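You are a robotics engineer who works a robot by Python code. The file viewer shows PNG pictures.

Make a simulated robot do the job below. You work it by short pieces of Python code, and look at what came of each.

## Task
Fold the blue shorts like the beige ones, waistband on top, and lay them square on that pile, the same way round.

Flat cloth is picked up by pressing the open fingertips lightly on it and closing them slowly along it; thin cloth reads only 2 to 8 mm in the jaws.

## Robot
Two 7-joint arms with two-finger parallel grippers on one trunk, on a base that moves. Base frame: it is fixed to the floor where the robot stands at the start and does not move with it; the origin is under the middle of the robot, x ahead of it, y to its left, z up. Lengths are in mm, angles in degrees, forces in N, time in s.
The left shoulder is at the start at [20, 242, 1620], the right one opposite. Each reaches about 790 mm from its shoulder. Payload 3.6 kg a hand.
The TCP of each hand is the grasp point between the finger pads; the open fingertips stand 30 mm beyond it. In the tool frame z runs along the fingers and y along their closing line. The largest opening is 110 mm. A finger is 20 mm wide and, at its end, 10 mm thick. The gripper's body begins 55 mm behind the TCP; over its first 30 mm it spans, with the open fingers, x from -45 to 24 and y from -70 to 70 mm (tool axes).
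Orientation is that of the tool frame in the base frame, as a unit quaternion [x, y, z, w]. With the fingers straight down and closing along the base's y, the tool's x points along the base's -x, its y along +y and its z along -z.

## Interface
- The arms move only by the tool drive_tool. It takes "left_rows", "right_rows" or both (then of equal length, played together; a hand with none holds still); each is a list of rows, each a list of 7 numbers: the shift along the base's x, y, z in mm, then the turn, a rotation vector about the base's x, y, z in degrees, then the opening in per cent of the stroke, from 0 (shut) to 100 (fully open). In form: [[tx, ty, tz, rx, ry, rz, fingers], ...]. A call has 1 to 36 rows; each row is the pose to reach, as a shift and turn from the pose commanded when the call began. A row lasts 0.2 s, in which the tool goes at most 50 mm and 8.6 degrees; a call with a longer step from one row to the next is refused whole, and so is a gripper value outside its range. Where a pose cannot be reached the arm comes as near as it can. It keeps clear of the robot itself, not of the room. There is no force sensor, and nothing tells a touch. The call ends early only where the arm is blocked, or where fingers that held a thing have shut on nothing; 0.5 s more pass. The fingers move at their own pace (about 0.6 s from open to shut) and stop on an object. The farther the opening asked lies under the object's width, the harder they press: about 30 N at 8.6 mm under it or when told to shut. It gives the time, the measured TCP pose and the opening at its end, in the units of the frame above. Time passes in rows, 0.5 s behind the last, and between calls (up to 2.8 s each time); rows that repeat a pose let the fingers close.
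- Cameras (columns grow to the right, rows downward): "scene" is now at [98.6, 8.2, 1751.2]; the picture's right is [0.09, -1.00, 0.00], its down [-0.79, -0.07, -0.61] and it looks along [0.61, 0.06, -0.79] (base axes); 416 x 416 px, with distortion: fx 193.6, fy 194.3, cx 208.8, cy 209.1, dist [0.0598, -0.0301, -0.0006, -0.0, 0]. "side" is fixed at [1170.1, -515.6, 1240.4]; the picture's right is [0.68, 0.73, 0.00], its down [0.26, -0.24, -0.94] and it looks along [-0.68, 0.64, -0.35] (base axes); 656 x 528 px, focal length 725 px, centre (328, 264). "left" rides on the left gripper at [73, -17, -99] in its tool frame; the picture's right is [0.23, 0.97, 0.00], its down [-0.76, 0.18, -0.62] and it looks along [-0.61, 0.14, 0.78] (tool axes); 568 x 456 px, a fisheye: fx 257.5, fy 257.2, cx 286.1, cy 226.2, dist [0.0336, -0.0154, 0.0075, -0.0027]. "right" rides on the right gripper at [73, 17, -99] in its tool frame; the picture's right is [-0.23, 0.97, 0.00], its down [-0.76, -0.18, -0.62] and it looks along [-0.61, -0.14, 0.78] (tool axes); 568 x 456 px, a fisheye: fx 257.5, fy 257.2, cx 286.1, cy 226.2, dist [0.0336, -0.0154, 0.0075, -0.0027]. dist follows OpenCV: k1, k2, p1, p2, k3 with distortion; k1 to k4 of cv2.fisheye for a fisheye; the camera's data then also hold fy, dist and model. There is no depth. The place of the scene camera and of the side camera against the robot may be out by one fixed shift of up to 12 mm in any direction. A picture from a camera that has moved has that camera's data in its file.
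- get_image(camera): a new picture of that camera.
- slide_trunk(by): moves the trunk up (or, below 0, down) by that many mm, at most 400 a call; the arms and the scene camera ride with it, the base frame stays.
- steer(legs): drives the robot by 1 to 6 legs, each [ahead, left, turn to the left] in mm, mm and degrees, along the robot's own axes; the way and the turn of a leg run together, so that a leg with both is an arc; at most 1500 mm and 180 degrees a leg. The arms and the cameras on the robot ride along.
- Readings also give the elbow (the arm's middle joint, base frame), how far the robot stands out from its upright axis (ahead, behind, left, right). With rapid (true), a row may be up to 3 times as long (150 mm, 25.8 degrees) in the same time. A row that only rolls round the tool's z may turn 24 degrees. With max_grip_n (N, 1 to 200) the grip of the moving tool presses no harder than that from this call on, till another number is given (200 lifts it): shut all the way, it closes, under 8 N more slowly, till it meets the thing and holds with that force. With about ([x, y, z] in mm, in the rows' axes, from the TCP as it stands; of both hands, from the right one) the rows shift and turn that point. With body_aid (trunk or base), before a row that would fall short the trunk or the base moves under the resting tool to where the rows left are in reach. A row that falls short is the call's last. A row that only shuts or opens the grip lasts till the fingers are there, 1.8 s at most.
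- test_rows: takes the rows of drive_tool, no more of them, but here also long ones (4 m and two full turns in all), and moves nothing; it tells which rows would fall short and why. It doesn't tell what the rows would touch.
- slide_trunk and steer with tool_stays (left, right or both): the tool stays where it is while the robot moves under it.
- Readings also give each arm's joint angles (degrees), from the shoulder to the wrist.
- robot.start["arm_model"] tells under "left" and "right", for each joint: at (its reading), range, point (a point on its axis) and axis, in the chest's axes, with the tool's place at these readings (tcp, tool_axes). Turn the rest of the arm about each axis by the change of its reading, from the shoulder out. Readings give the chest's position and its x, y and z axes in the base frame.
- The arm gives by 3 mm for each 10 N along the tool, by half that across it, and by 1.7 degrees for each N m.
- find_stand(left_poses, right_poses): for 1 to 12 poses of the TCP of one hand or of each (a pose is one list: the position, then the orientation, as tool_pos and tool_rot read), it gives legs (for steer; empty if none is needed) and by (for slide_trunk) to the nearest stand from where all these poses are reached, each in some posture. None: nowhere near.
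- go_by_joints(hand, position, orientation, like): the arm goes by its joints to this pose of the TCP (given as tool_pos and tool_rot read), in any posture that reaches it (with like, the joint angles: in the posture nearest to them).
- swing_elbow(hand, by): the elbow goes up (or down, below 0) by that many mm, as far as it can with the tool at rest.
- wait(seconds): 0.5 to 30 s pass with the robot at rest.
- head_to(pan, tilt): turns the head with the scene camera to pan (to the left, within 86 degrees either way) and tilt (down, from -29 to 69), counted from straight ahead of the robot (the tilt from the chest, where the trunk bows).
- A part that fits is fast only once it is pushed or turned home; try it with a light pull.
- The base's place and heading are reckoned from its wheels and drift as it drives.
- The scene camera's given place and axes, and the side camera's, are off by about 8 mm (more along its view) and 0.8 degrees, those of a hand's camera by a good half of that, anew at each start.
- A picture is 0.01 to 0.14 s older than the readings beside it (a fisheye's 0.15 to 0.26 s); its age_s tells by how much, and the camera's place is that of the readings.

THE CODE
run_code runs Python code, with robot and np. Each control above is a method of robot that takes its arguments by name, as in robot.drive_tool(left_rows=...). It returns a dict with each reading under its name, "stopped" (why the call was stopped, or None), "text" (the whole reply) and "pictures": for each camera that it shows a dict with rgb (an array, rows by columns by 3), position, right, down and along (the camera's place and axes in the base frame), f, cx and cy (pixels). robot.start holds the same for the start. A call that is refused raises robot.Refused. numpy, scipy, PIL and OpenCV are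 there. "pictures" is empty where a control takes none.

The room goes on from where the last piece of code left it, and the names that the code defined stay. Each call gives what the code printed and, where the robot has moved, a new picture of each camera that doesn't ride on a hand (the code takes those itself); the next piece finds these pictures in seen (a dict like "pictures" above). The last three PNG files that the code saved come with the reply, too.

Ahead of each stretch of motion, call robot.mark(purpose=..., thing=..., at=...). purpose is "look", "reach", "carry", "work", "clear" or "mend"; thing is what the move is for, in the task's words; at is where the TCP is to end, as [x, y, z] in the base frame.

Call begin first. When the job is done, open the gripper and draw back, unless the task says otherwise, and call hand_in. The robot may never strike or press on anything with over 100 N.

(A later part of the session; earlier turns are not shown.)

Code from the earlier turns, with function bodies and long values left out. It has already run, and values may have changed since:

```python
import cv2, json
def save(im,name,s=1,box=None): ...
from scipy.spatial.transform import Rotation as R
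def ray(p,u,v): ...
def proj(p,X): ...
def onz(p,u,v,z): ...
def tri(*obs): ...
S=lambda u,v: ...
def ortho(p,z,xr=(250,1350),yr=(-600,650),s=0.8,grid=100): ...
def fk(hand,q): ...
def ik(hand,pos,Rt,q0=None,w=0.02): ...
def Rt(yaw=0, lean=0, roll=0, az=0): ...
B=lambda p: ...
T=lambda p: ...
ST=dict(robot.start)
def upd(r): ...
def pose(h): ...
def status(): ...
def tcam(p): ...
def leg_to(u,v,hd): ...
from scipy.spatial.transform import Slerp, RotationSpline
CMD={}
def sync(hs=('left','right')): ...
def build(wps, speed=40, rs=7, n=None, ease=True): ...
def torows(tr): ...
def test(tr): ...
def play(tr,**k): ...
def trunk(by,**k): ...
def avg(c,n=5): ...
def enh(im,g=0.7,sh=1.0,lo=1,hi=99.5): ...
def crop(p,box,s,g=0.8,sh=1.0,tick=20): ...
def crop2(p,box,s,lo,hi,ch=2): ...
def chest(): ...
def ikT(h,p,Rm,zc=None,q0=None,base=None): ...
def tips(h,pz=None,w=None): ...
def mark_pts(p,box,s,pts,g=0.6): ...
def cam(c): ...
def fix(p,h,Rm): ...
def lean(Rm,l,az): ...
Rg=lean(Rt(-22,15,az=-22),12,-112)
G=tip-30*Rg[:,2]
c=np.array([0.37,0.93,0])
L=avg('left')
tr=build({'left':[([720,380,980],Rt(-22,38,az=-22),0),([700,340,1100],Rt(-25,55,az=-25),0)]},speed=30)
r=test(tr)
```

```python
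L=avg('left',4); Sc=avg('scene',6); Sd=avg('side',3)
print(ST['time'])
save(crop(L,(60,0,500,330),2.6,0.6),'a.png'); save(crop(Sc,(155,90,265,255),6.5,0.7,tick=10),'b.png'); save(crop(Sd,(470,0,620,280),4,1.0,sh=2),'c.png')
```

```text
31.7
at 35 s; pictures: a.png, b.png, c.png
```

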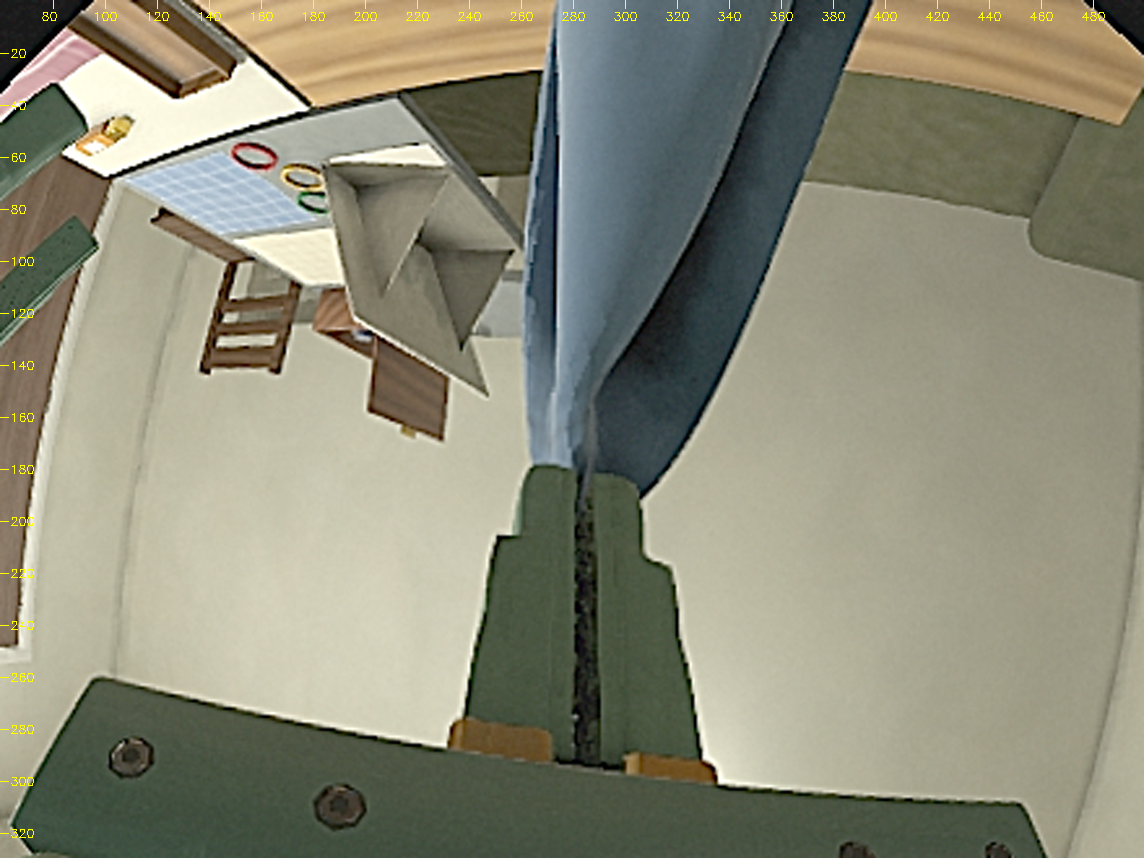

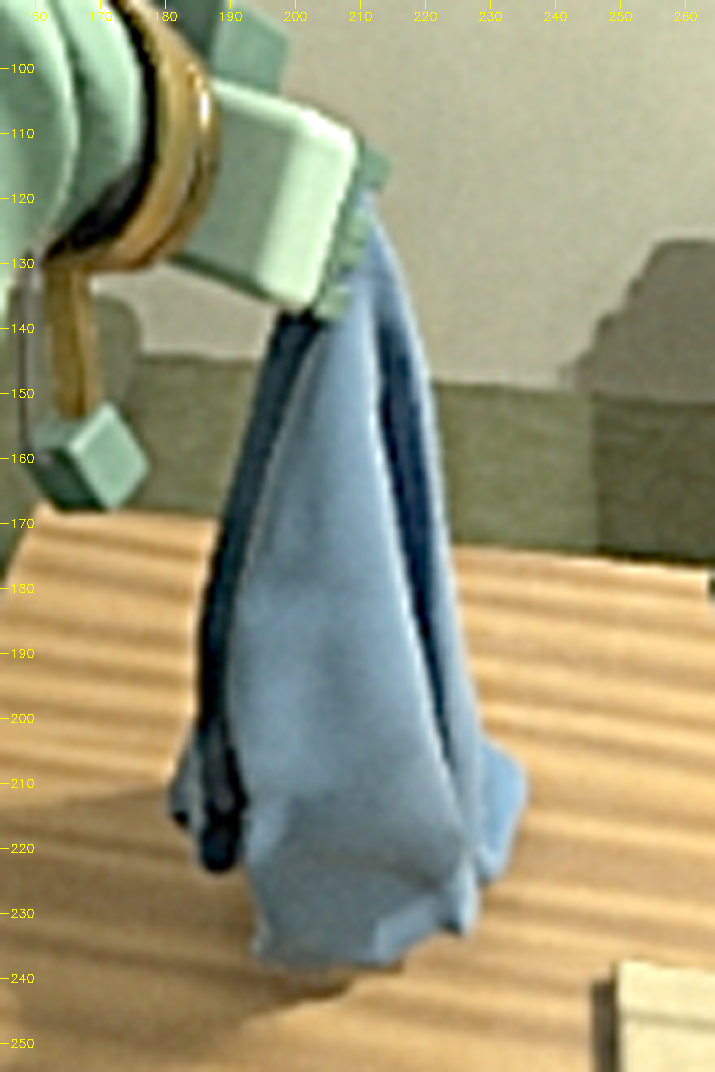

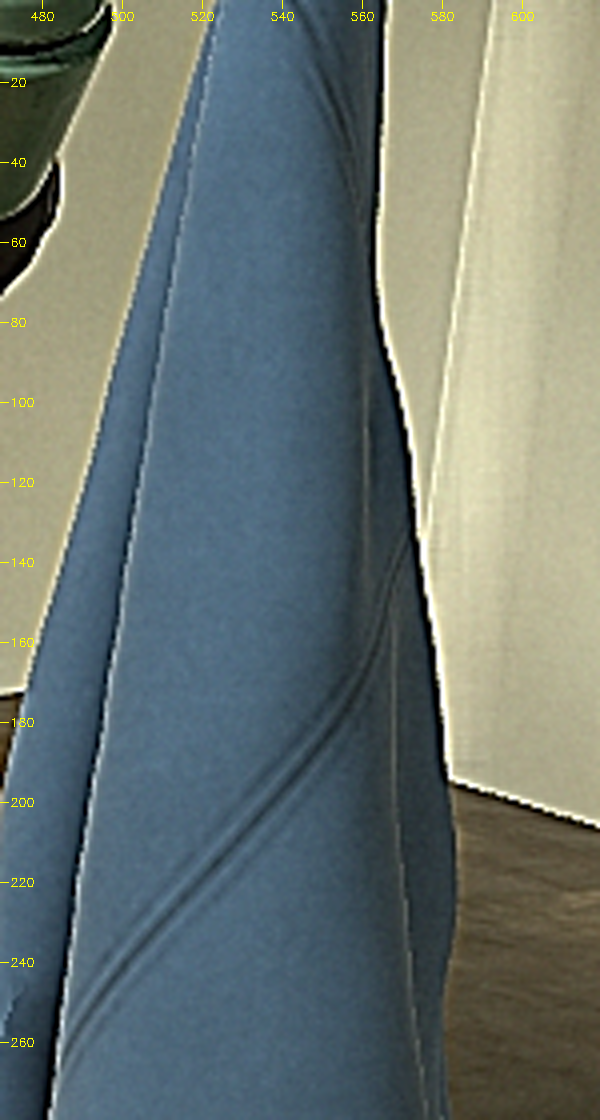

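```python
robot.mark(purpose='work',thing='blue shorts: lift clear and turn the free waistband corner to the right hand',at=B([670,360,1490]).tolist())
trunk(210); status()
def Rl(yaw,l,az): return Rt(yaw,l,az=az)
tipL=CMD['left'][0]+30*CMD['left'][1][:,2]
wl=[];wr=[]
for s in (1/3,2/3,1):
    Rm=Rl(-25-150*s,55-32*s**0.7,-25+5*s)
    tp=tipL+(np.array([690,360,1462])-tipL)*s
    wl.append((tp-30*Rm[:,2],Rm,0))
p0,R0r,_=CMD['right']; pe=np.array([585,130,1200.]); Re=Rt(55,45,az=55)
sl=Slerp([0,1],R.from_matrix([R0r,Re]))
for s in (1/3,2/3,1): wr.append((p0+(pe-p0)*s,sl(s).as_matrix(),100))
tr=build({'left':wl,'right':wr},speed=30,rs=6.5); print(len(tr['left']))
r=test(tr)
```

```text
t 37.7 stopped None base uv [173. 260.] hd 2.8 chest z 1619.7
left [ 699.5  340.1 1508.5] z [ 0.74 -0.35 -0.58] y [ 0.42  0.91 -0.  ] w 2.0 q [38.0, -2.4, -19.6, 111.7, 51.6, -113.1, 40.2] elb [ 399.  488. 1391.]
right [ 680.6  109.7 1418. ] z [ 0.47  0.32 -0.82] y [-0.57  0.82 -0.  ] w 109.9 q [57.0, 45.5, -56.2, 111.1, 83.2, -87.8, 49.9] elb [ 423. -177. 1505.]
25
every row is in reach
at 38 s; pictures: scene, side
```

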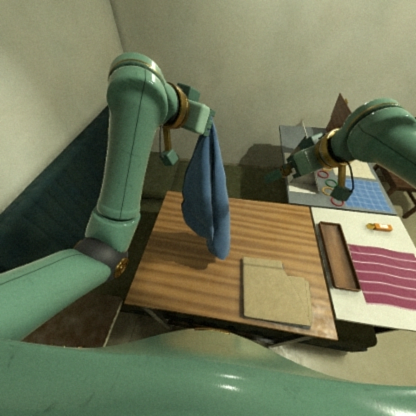

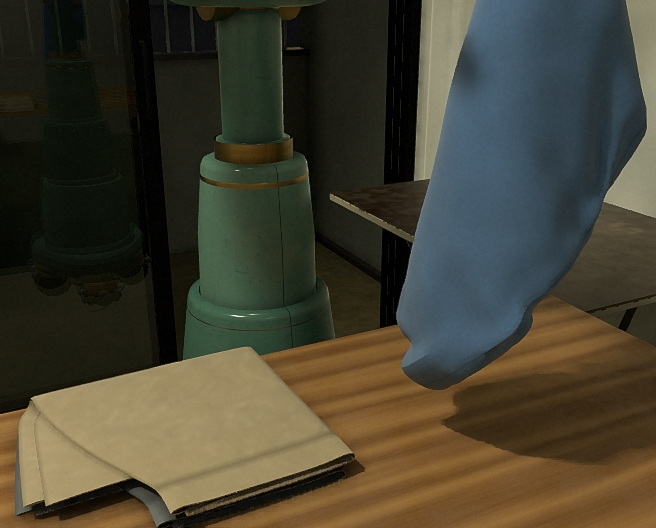

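```python
play(tr); status()
Sd=avg('side',2); Rr=avg('right',3); Sc=avg('scene',4)
save(crop(Sd,(330,0,656,528),2,0.8),'a.png'); save(crop(Rr,(100,0,500,330),2.7,0.8),'b.png'); save(crop(Sc,(140,90,280,280),5,0.7,tick=10),'c.png')
```

```text
t 47.4 stopped None base uv [173. 260.] hd 2.8 chest z 1619.5
left [ 679.   363.7 1491.6] z [ 0.37 -0.13 -0.92] y [ 0.06 -0.98  0.17] w 2.0 q [62.7, 14.7, -42.8, 97.3, 101.8, -141.5, -68.6] elb [ 464.  575. 1498.]
right [ 584.7  130.1 1201.6] z [ 0.4   0.58 -0.71] y [-0.82  0.57  0.  ] w 109.9 q [25.7, 48.1, -62.0, 104.8, 57.1, -37.5, 7.3] elb [ 328. -191. 1421.]
at 49 s; pictures: scene, side, a.png, b.png, c.png
```

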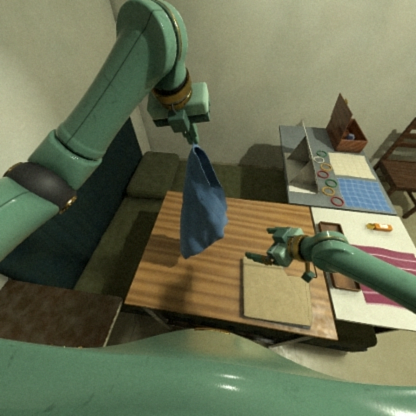

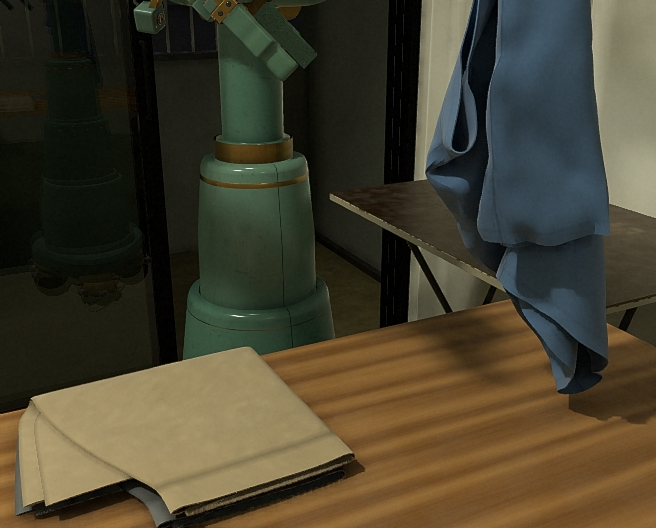

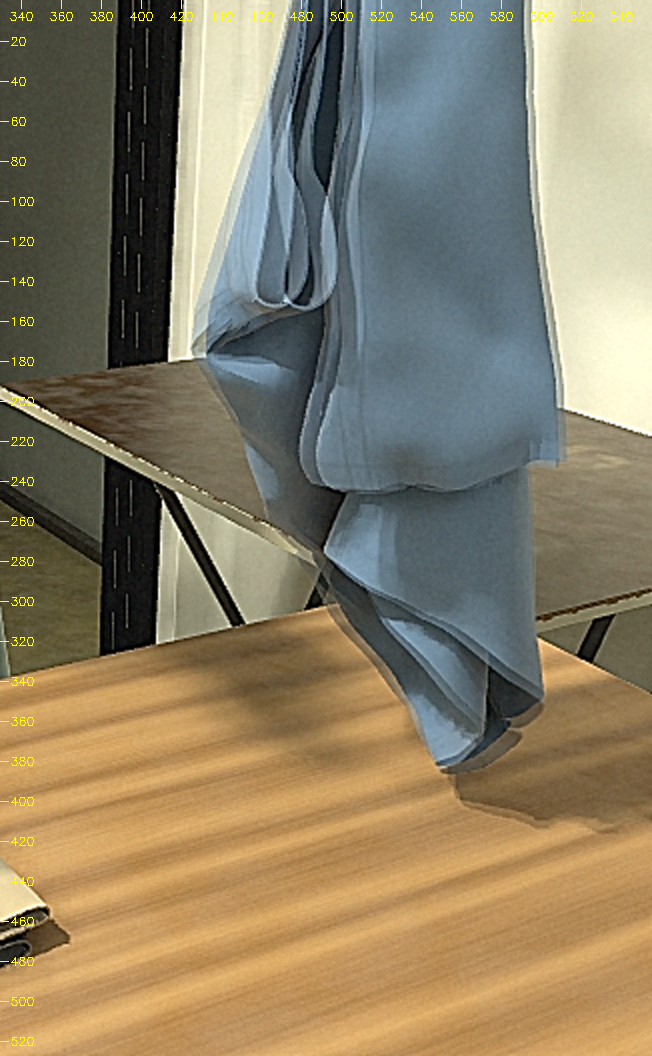

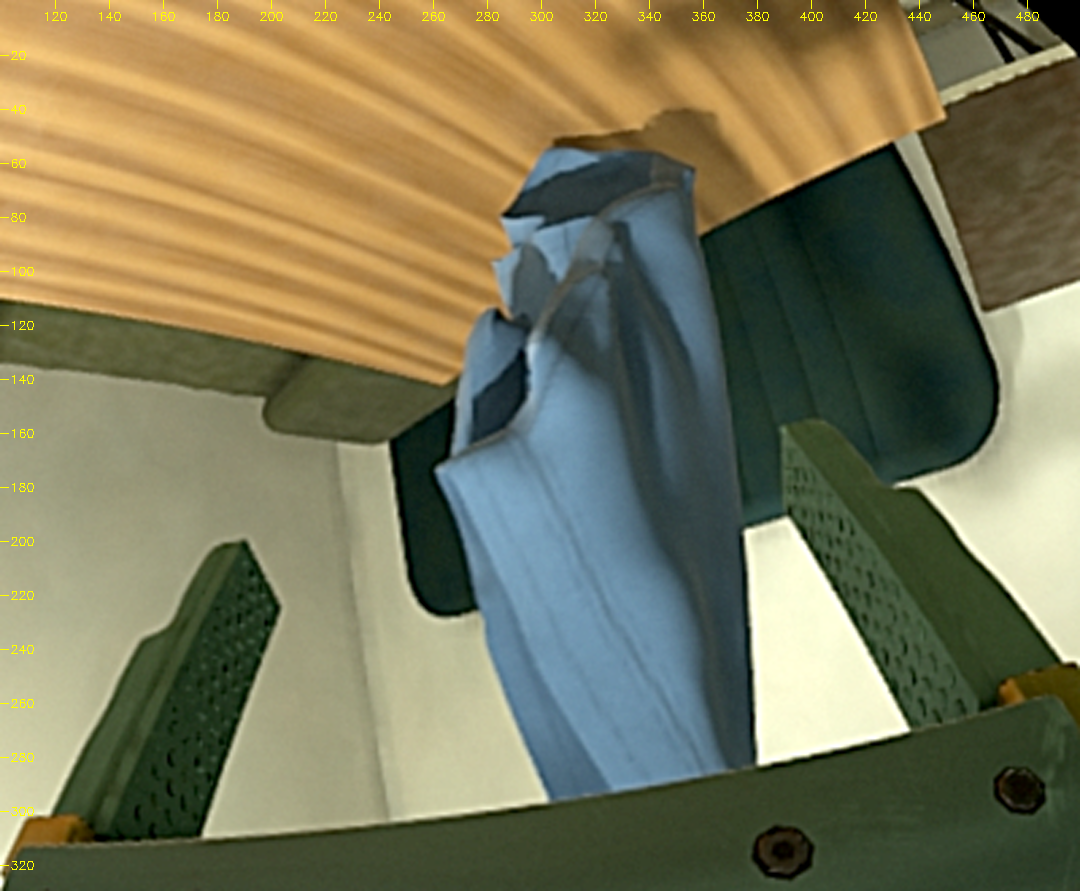

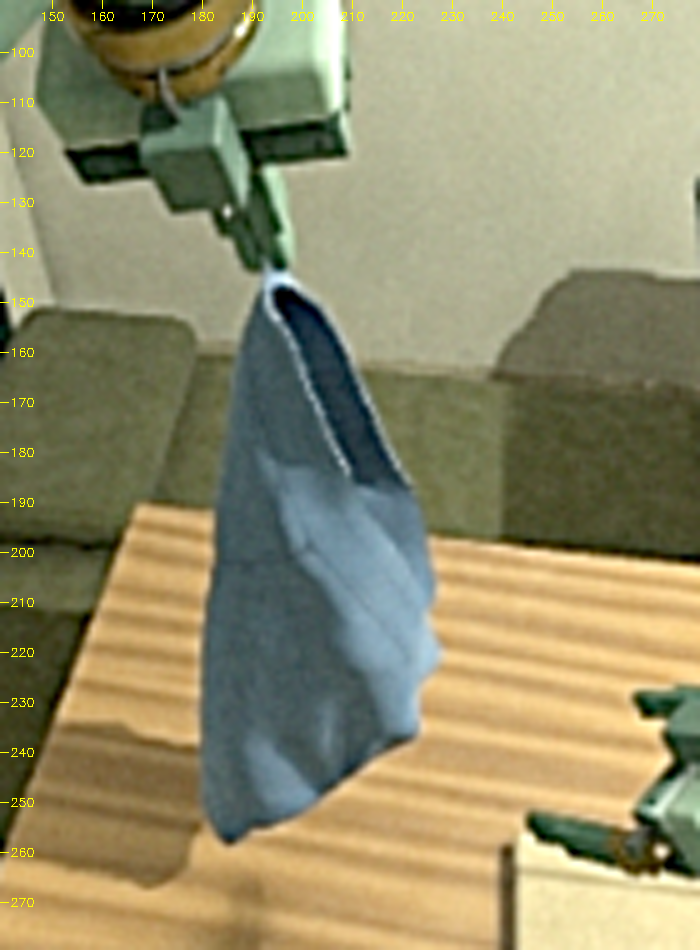

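```python
Sd=cam('side'); Rr=cam('right'); Sc=avg('scene',3); L=avg('left',3)
save(crop(Sd,(400,0,640,300),4,0.7),'a.png'); save(crop(Rr,(220,40,420,310),4,0.8),'b.png'); save(crop(L,(150,0,450,300),3.5,0.7),'c.png')
```

```text
at 49 s; pictures: a.png, b.png, c.png
```

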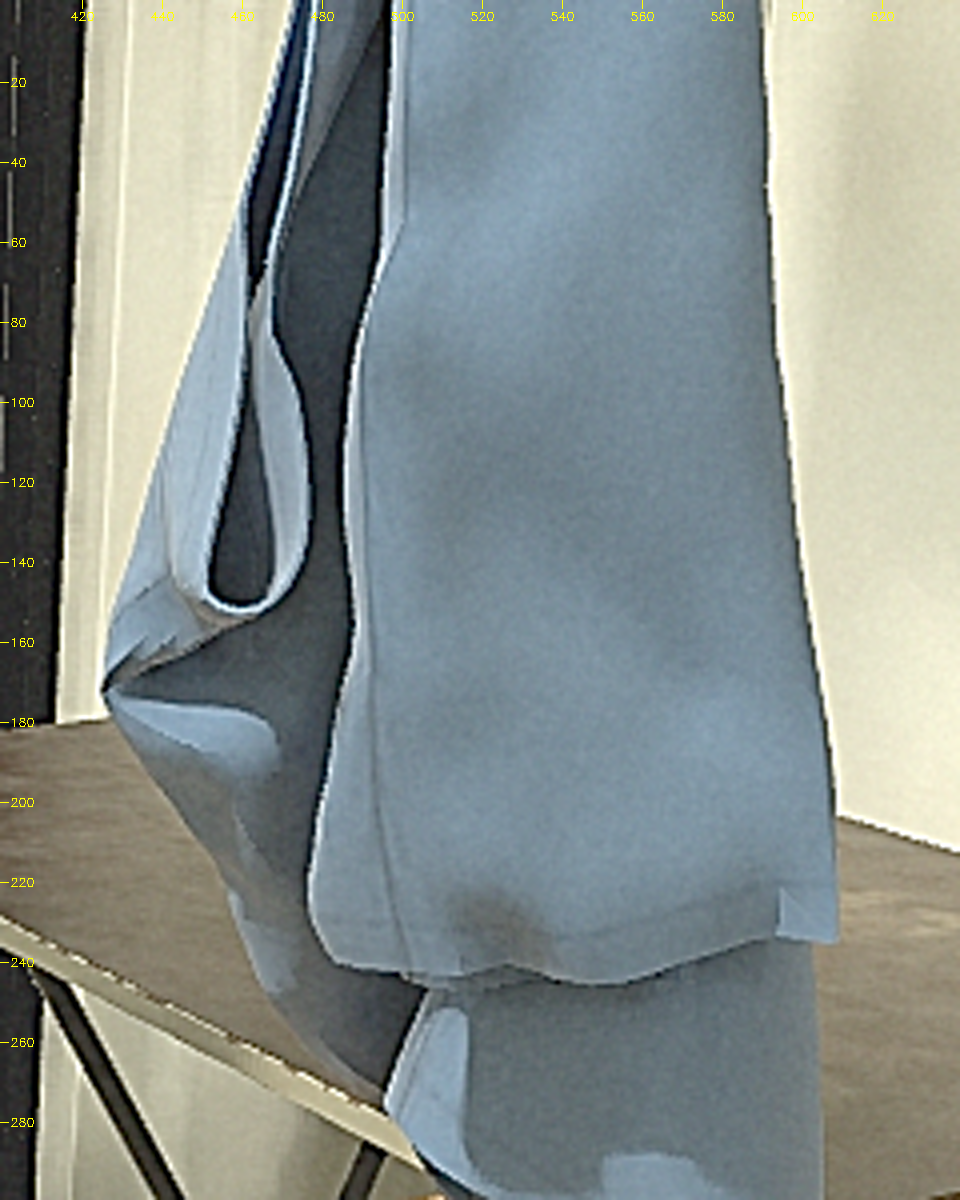

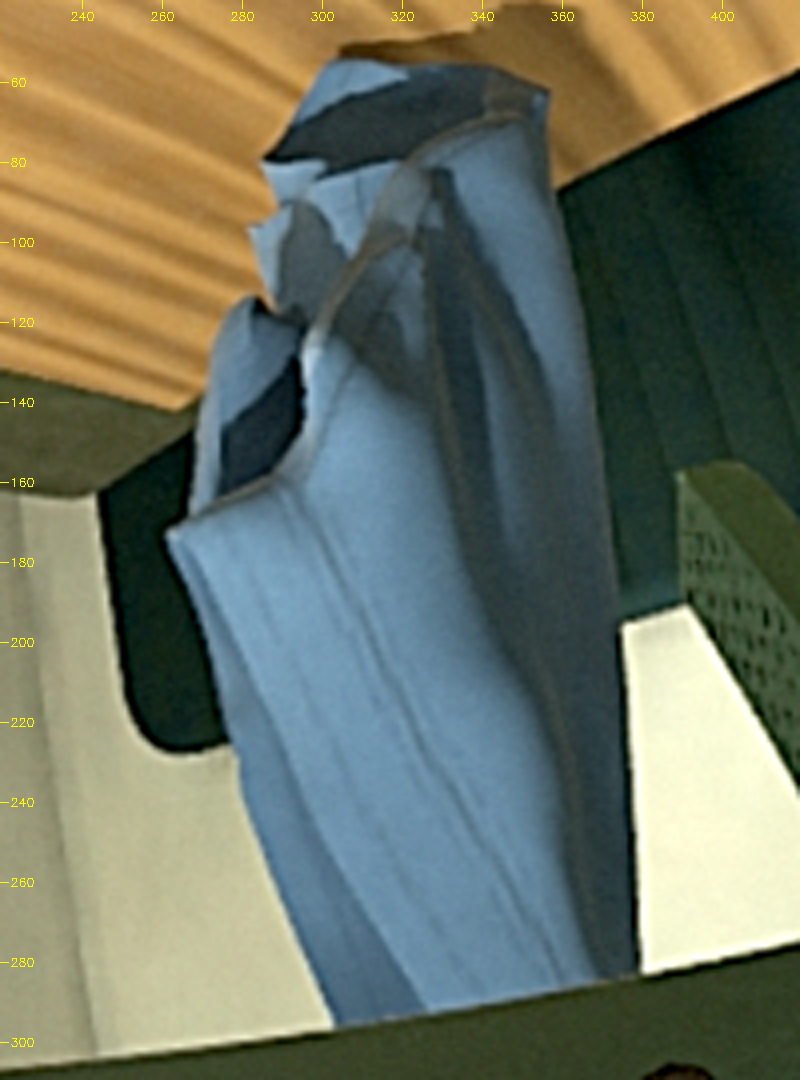

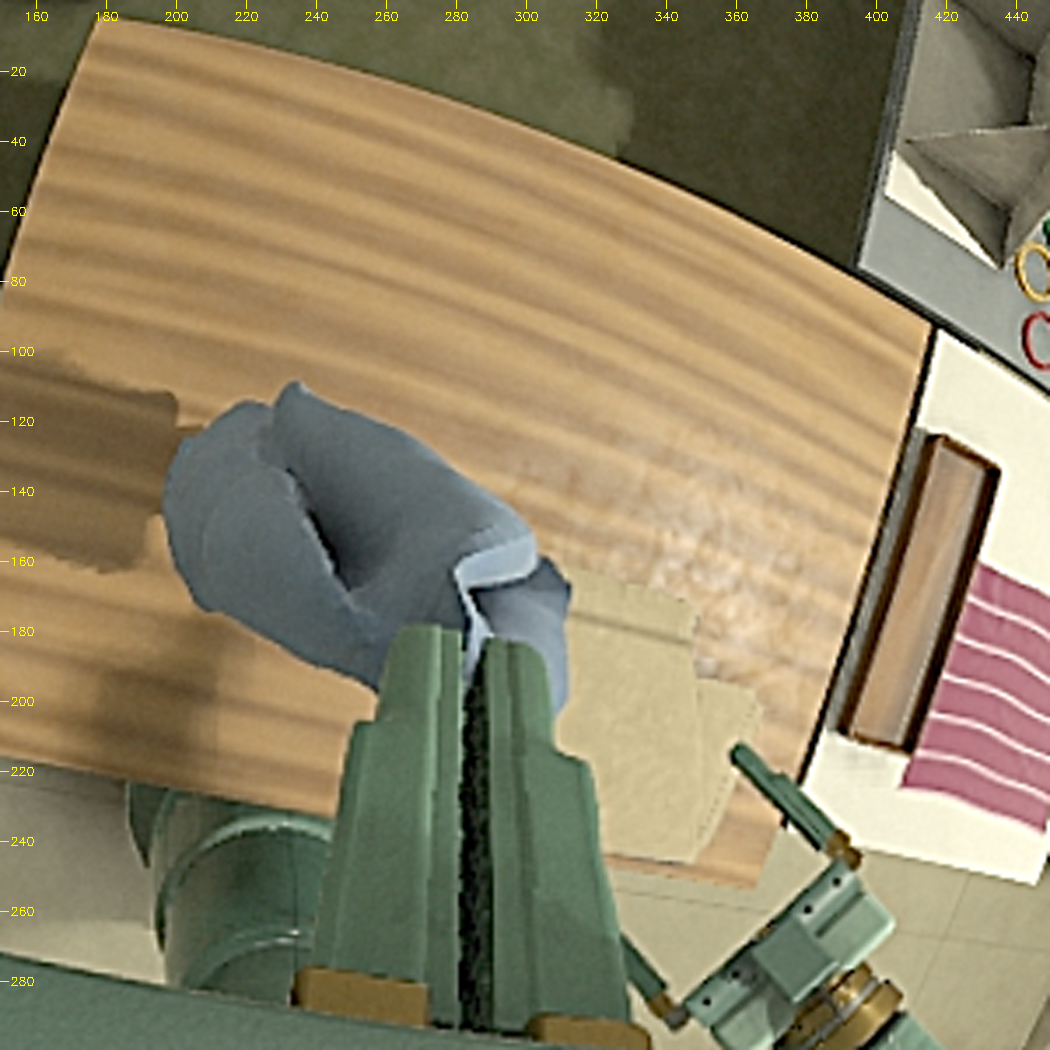

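```python
P5={'side':Sd,'right':Rr,'scene':Sc,'left':L}
print('B',tri((Rr,262,174),(Sd,457,152)))
print('seam',tri((Rr,289,160),(Sd,443,149)))
print('kink',tri((Rr,298,123),(Sd,425,172)))
print('lowest',tri((Rr,356,62),(Sd,556,392)))
# epipolar lines of right-cam waist edge in side image
a=crop(Sd,(400,0,640,300),4,0.7)
for (u,v),col in zip([(262,174),(289,160),(298,123),(282,215),(305,265),(322,225)],[(255,0,0),(0,255,0),(255,255,0),(255,0,255),(0,255,255),(255,128,0)]):
    o,d=ray(Rr,u,v); pts=proj(Sd,o+d*np.arange(200,460,10)[:,None])
    for q,t in zip(pts,np.arange(200,460,10)):
        cv2.circle(a,(int((q[0]-400)*4),int(q[1]*4)),2,col,-1)
        if t%50==0: cv2.putText(a,str(t),(int((q[0]-400)*4),int(q[1]*4)-4),0,.35,col,1)
save(a,'a.png')
Sd2=cam('side'); print(np.abs(Sd2['rgb'].astype(int)-Sd['rgb']).mean())
```

```text
B (array([ 724.3,  247.7, 1105.6]), [4.5, 4.5])
seam (array([ 686.6,  258.5, 1100.3]), [4.3, 4.3])
kink (array([ 659.7,  255.2, 1068.4]), [0.6, 0.6])
lowest (array([654.7, 506.4, 775.8]), [37.3, 37.3])
1.2365143431263859
at 49 s; pictures: a.png
```

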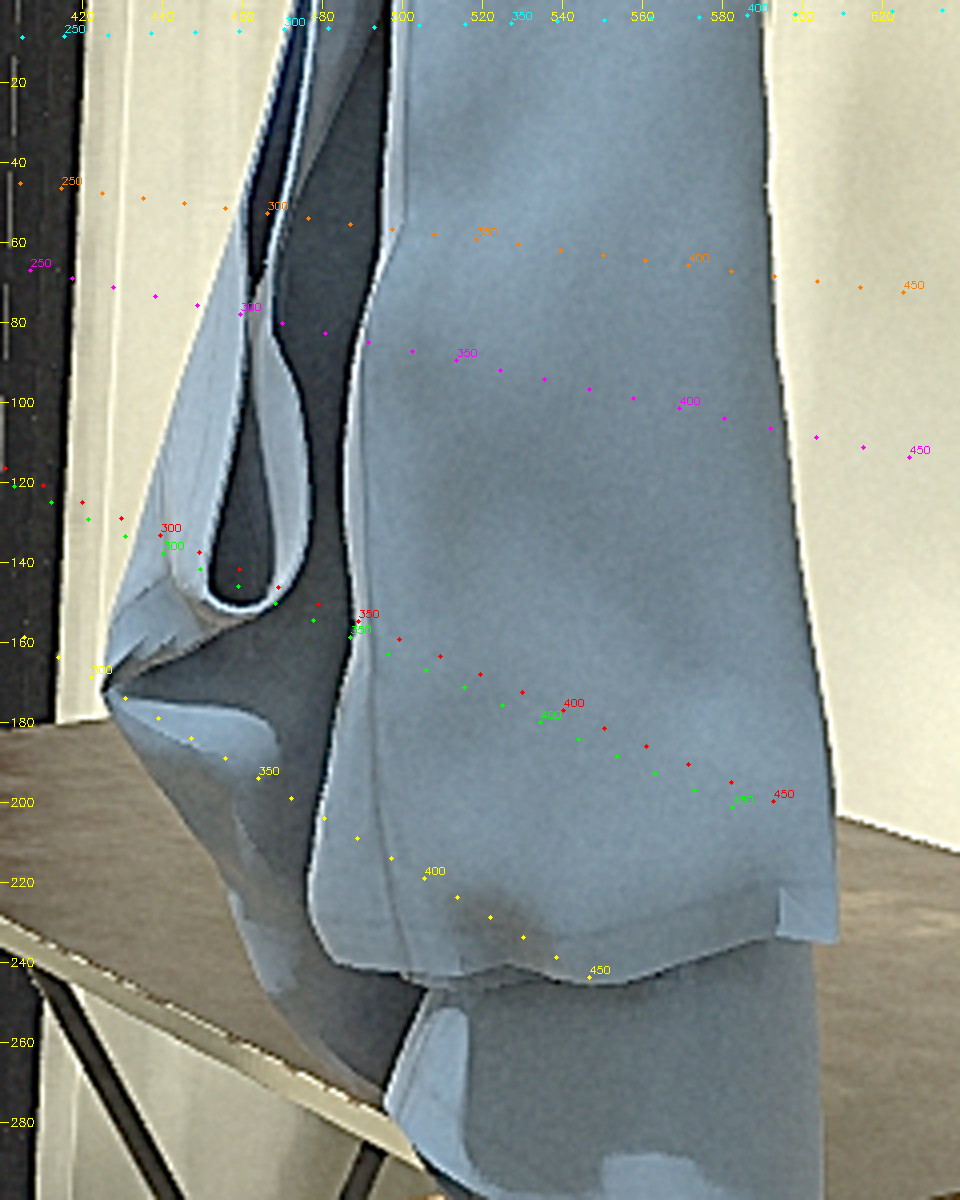

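```python
robot.mark(purpose='reach',thing='second waistband corner of the blue shorts',at=B([590,300,1130]).tolist())
Rm=Rt(-255,25,az=-22); tp=np.array([690,360,1480.])
tr=build({'left':[(tp-30*Rm[:,2],Rm,0)],'right':[([575,160,1200],Rt(78,62,az=78),55)]},speed=30,rs=6); print(len(tr['left']))
r=test(tr)
if 'every row' in r['text']:
    play(tr); status()
```

```text
15
every row is in reach
t 52.6 stopped None base uv [173. 260.] hd 2.8 chest z 1619.4
left [ 678.2  364.1 1508.7] z [ 0.4  -0.16 -0.9 ] y [-0.89 -0.29 -0.34] w 2.0 q [62.7, 14.1, -40.0, 98.8, 102.8, -143.5, -147.6] elb [ 465.  572. 1498.]
right [ 574.2  159.7 1201.6] z [ 0.18  0.86 -0.47] y [-0.98  0.2  -0.  ] w 59.7 q [25.4, 43.5, -59.9, 89.4, 124.1, -38.0, -72.9] elb [ 333. -173. 1406.]
at 53 s; pictures: scene, side
```

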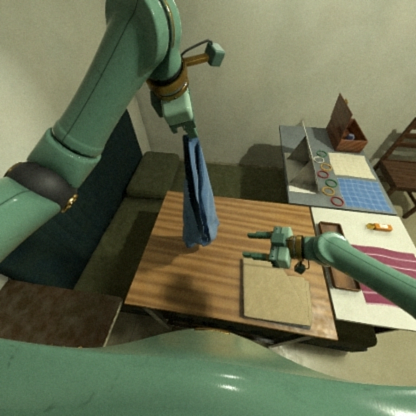

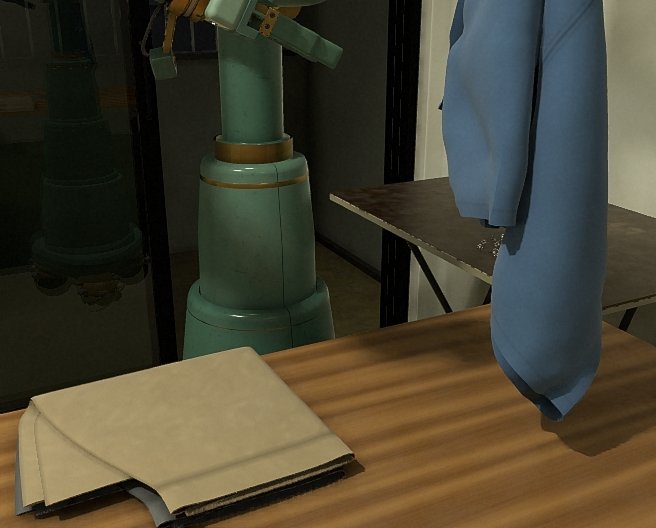

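```python
Sd=cam('side'); Rr=cam('right'); Sc=avg('scene',3)
save(crop(Sd,(340,0,640,300),3.5,0.7),'a.png'); save(crop(Rr,(140,20,440,310),3.6,0.8),'b.png'); save(crop(Sc,(140,120,280,290),5.5,0.7,tick=10),'c.png')
```

```text
at 58 s; pictures: a.png, b.png, c.png
```

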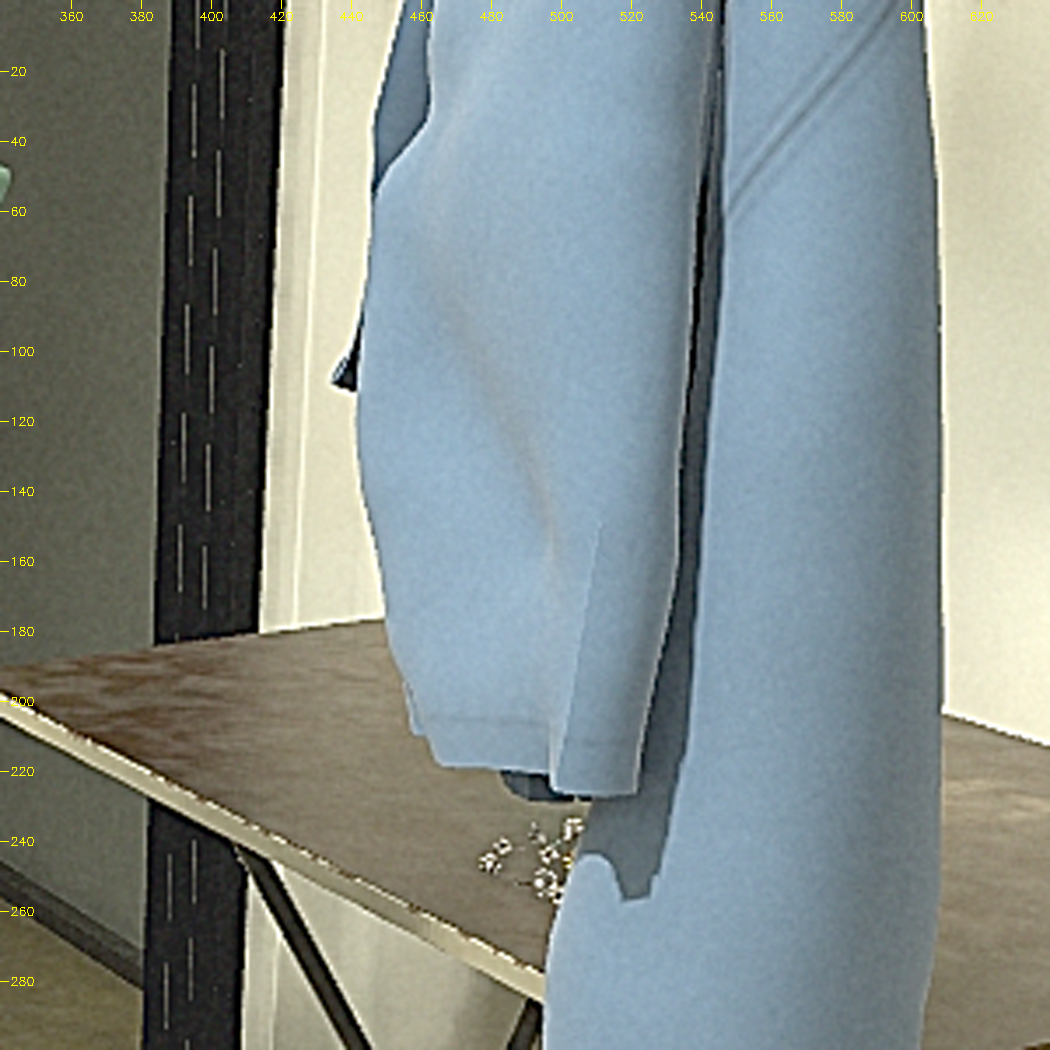

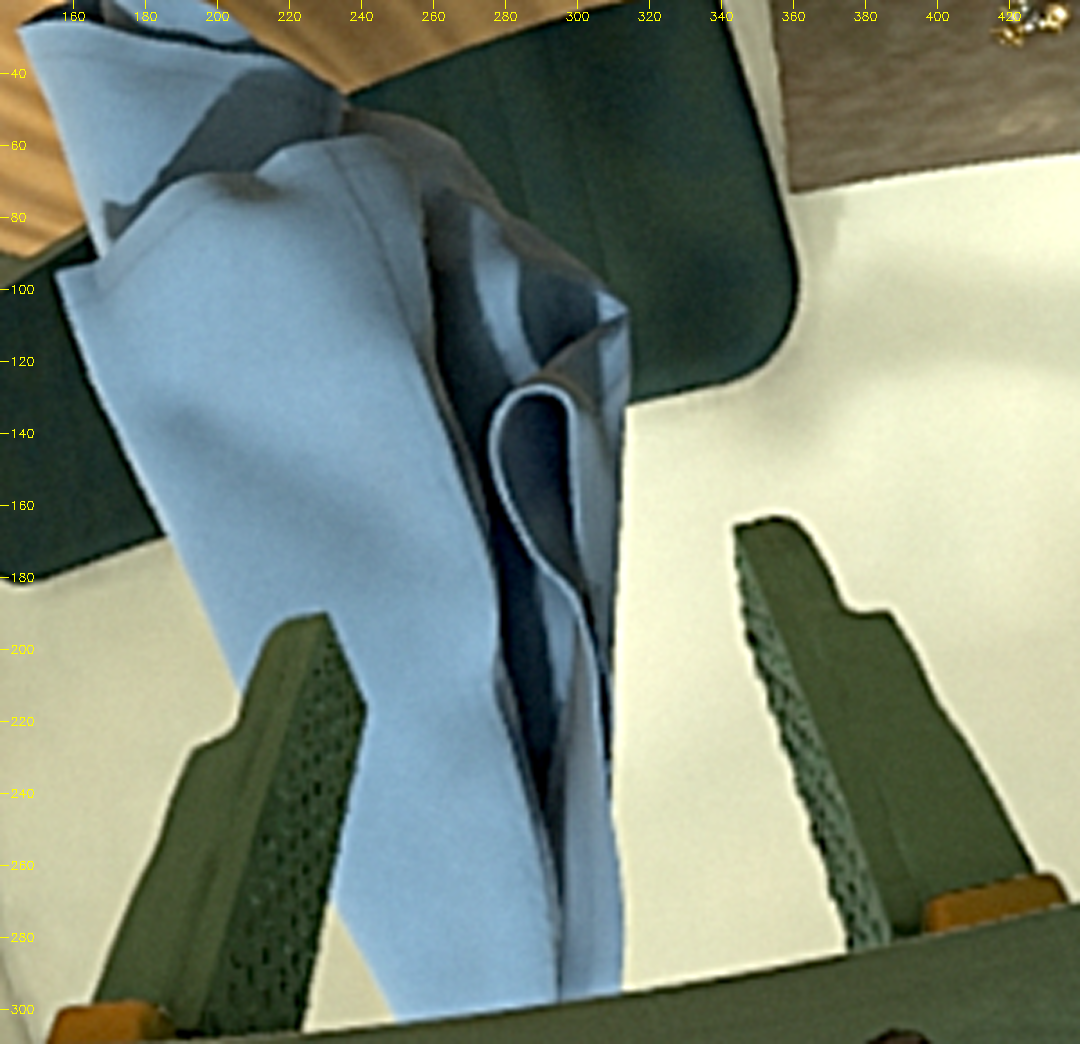

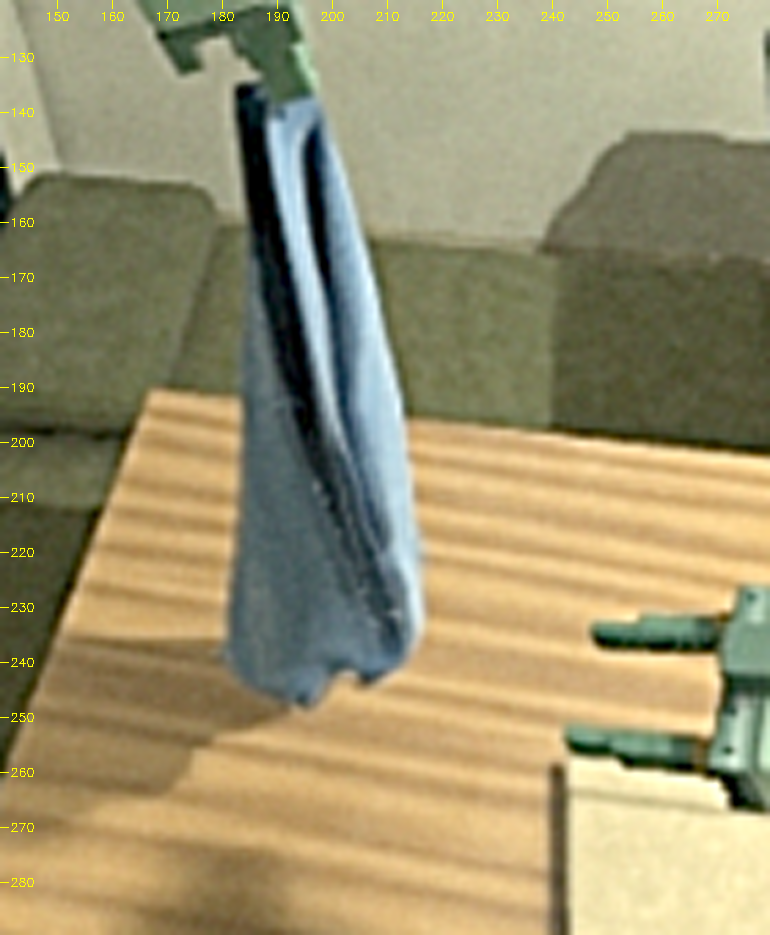

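```python
Sd=cam('side'); Rr=cam('right')
save(mark_pts(Sd,(260,0,480,140),5,tips('right'),0.8),'a.png')
print(proj(Sd,tips('right')))
save(crop(Rr,(240,80,350,220),7,0.8,tick=10),'b.png')
for dv in(0,-7):
    print(tri((Rr,290,126.5),(Sd,435,109+dv)))
print(Rr['position'],ray(Rr,290,126.5)[1],ray(Rr,288,150)[1])
```

```text
[[332.89632369  59.07800274]
 [342.19393687  40.20722084]
 [318.31381497  54.62172793]
 [326.87843812  37.06505171]]
(array([ 602.5,  303.4, 1123.8]), [2.8, 2.8])
(array([ 602. ,  302.5, 1127.7]), [0.8, 0.8])
[ 535.73432379   47.87243219 1182.04931294] [ 0.24654277  0.94712735 -0.20534471] [ 0.2747932   0.95405423 -0.11945383]
at 59 s; pictures: a.png, b.png
```

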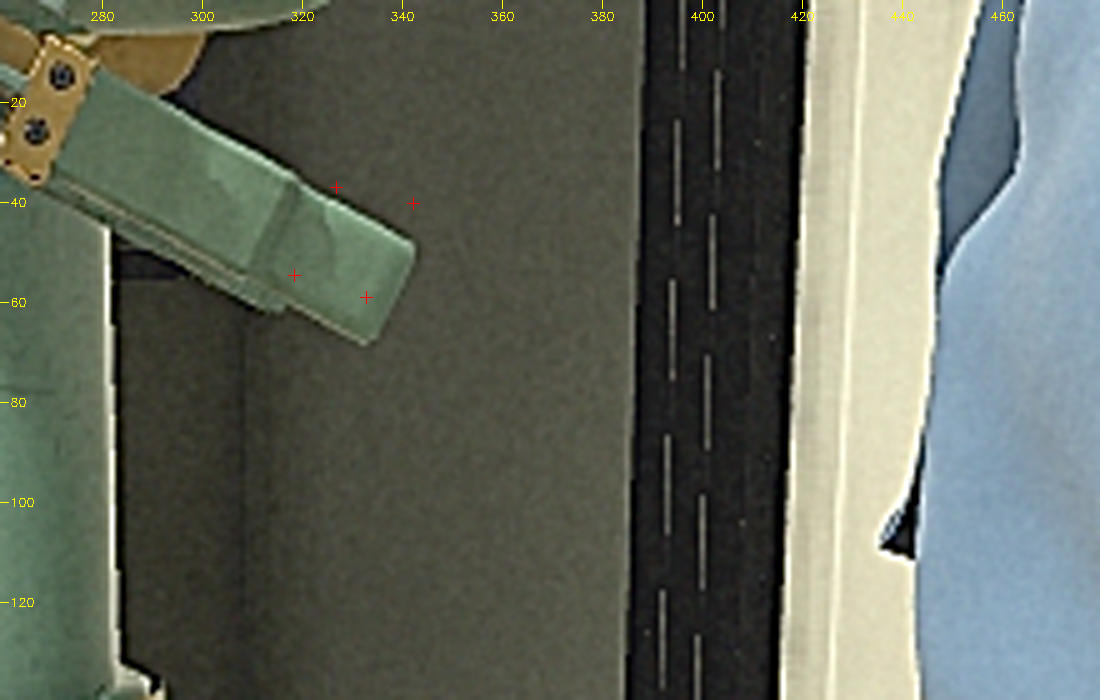

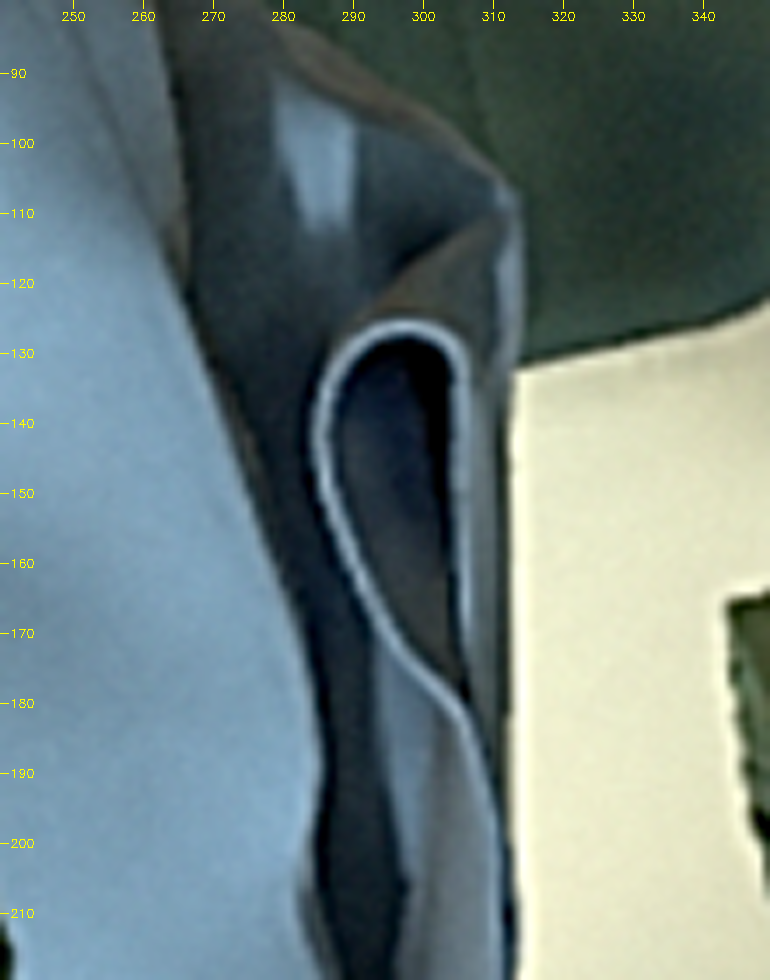

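```python
Rb=Rt(80,65,az=80)
tipB=np.array([596,337,1129.]); GB=tipB-30*Rb[:,2]
robot.mark(purpose='reach',thing='second waistband corner of the blue shorts',at=B(GB).tolist())
tr=build({'right':[(GB-75*Rb[:,2],Rb,33)]},speed=30)
play(tr); status()
Sd=cam('side'); Rr=cam('right')
save(mark_pts(Rr,(200,60,380,260),5,[np.array([596,302,1127.])],0.8),'a.png')
save(mark_pts(Sd,(330,20,500,160),5,tips('right'),0.8),'b.png')
```

```text
t 60.4 stopped None base uv [173. 260.] hd 2.8 chest z 1618.9
left [ 677.8  364.7 1508.9] z [ 0.39 -0.16 -0.9 ] y [-0.9  -0.29 -0.34] w 2.0 q [62.7, 14.2, -39.8, 98.8, 103.1, -143.5, -148.0] elb [ 465.  573. 1498.]
right [ 578.1  243.7 1175.7] z [ 0.15  0.89 -0.42] y [-0.99  0.17 -0.  ] w 35.6 q [26.9, 29.5, -62.1, 78.6, 122.4, -36.8, -76.7] elb [ 353. -106. 1372.]
at 62 s; pictures: scene, side, a.png, b.png
```

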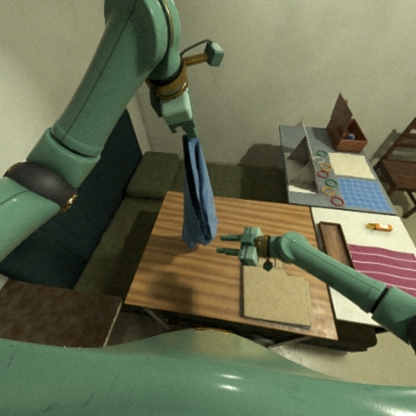

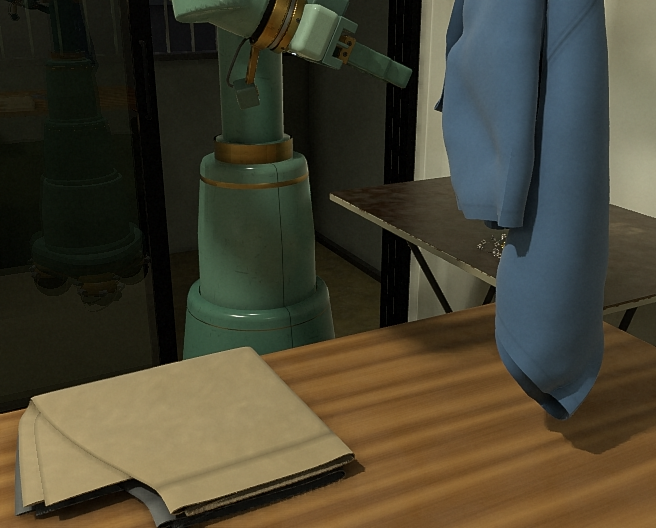

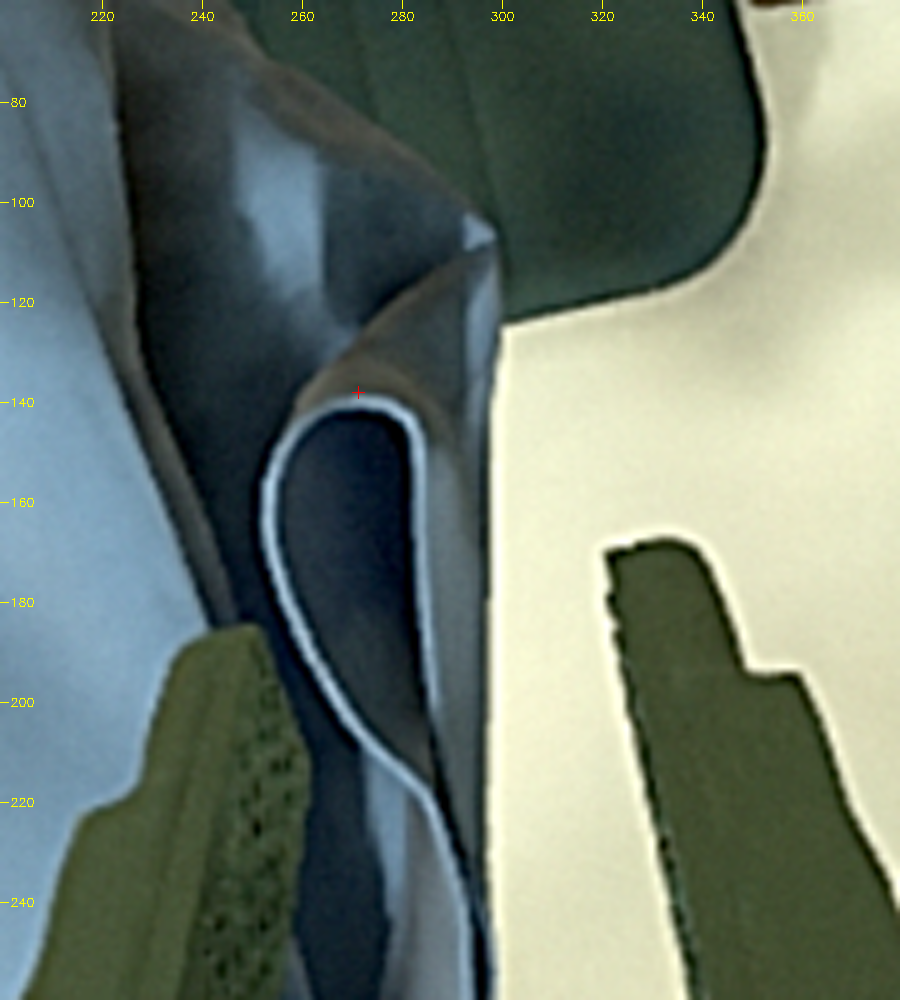

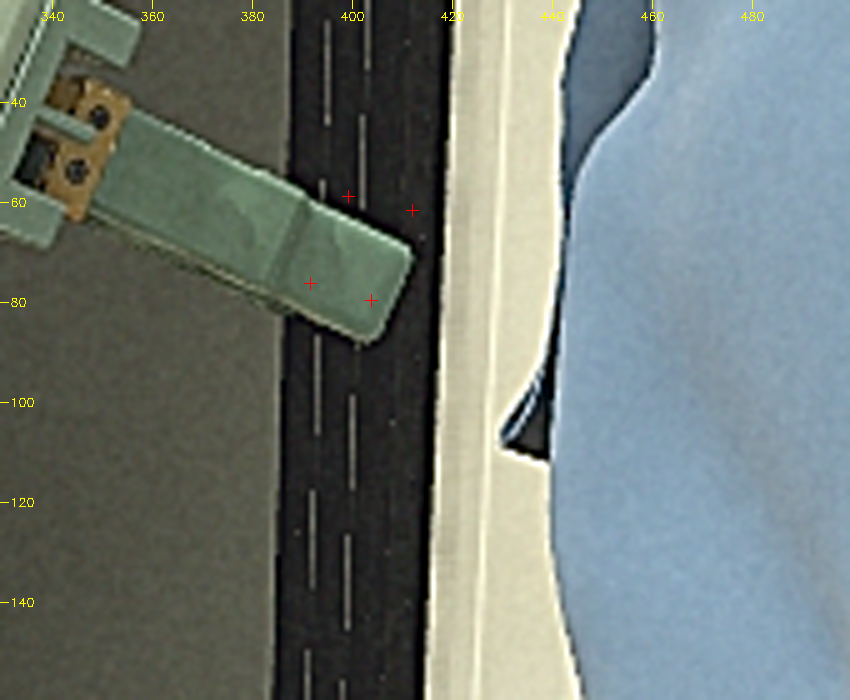

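```python
z=Rb[:,2]
tr=build({'right':[(np.array([589,290,1136.])-30*z,Rb,33),(np.array([594,315,1128.])-30*z,Rb,33),(np.array([598,338,1130.])-30*z,Rb,33)]},speed=18)
play(tr); status()
Sd=cam('side'); Rr=cam('right')
save(crop(Rr,(190,100,390,300),5,0.7),'a.png')
save(crop(Sd,(360,20,530,180),5,0.8),'b.png')
```

```text
t 63.2 stopped None base uv [173. 260.] hd 2.8 chest z 1618.9
left [ 678.   365.  1508.8] z [ 0.39 -0.16 -0.91] y [-0.9  -0.28 -0.34] w 2.0 q [62.7, 14.2, -39.8, 98.8, 103.1, -143.5, -148.0] elb [ 465.  573. 1498.]
right [ 592.1  310.6 1143.9] z [ 0.15  0.89 -0.42] y [-0.99  0.17 -0.  ] w 35.6 q [28.2, 14.8, -60.7, 61.8, 121.3, -38.0, -82.1] elb [ 367.  -29. 1354.]
at 65 s; pictures: scene, side, a.png, b.png
```

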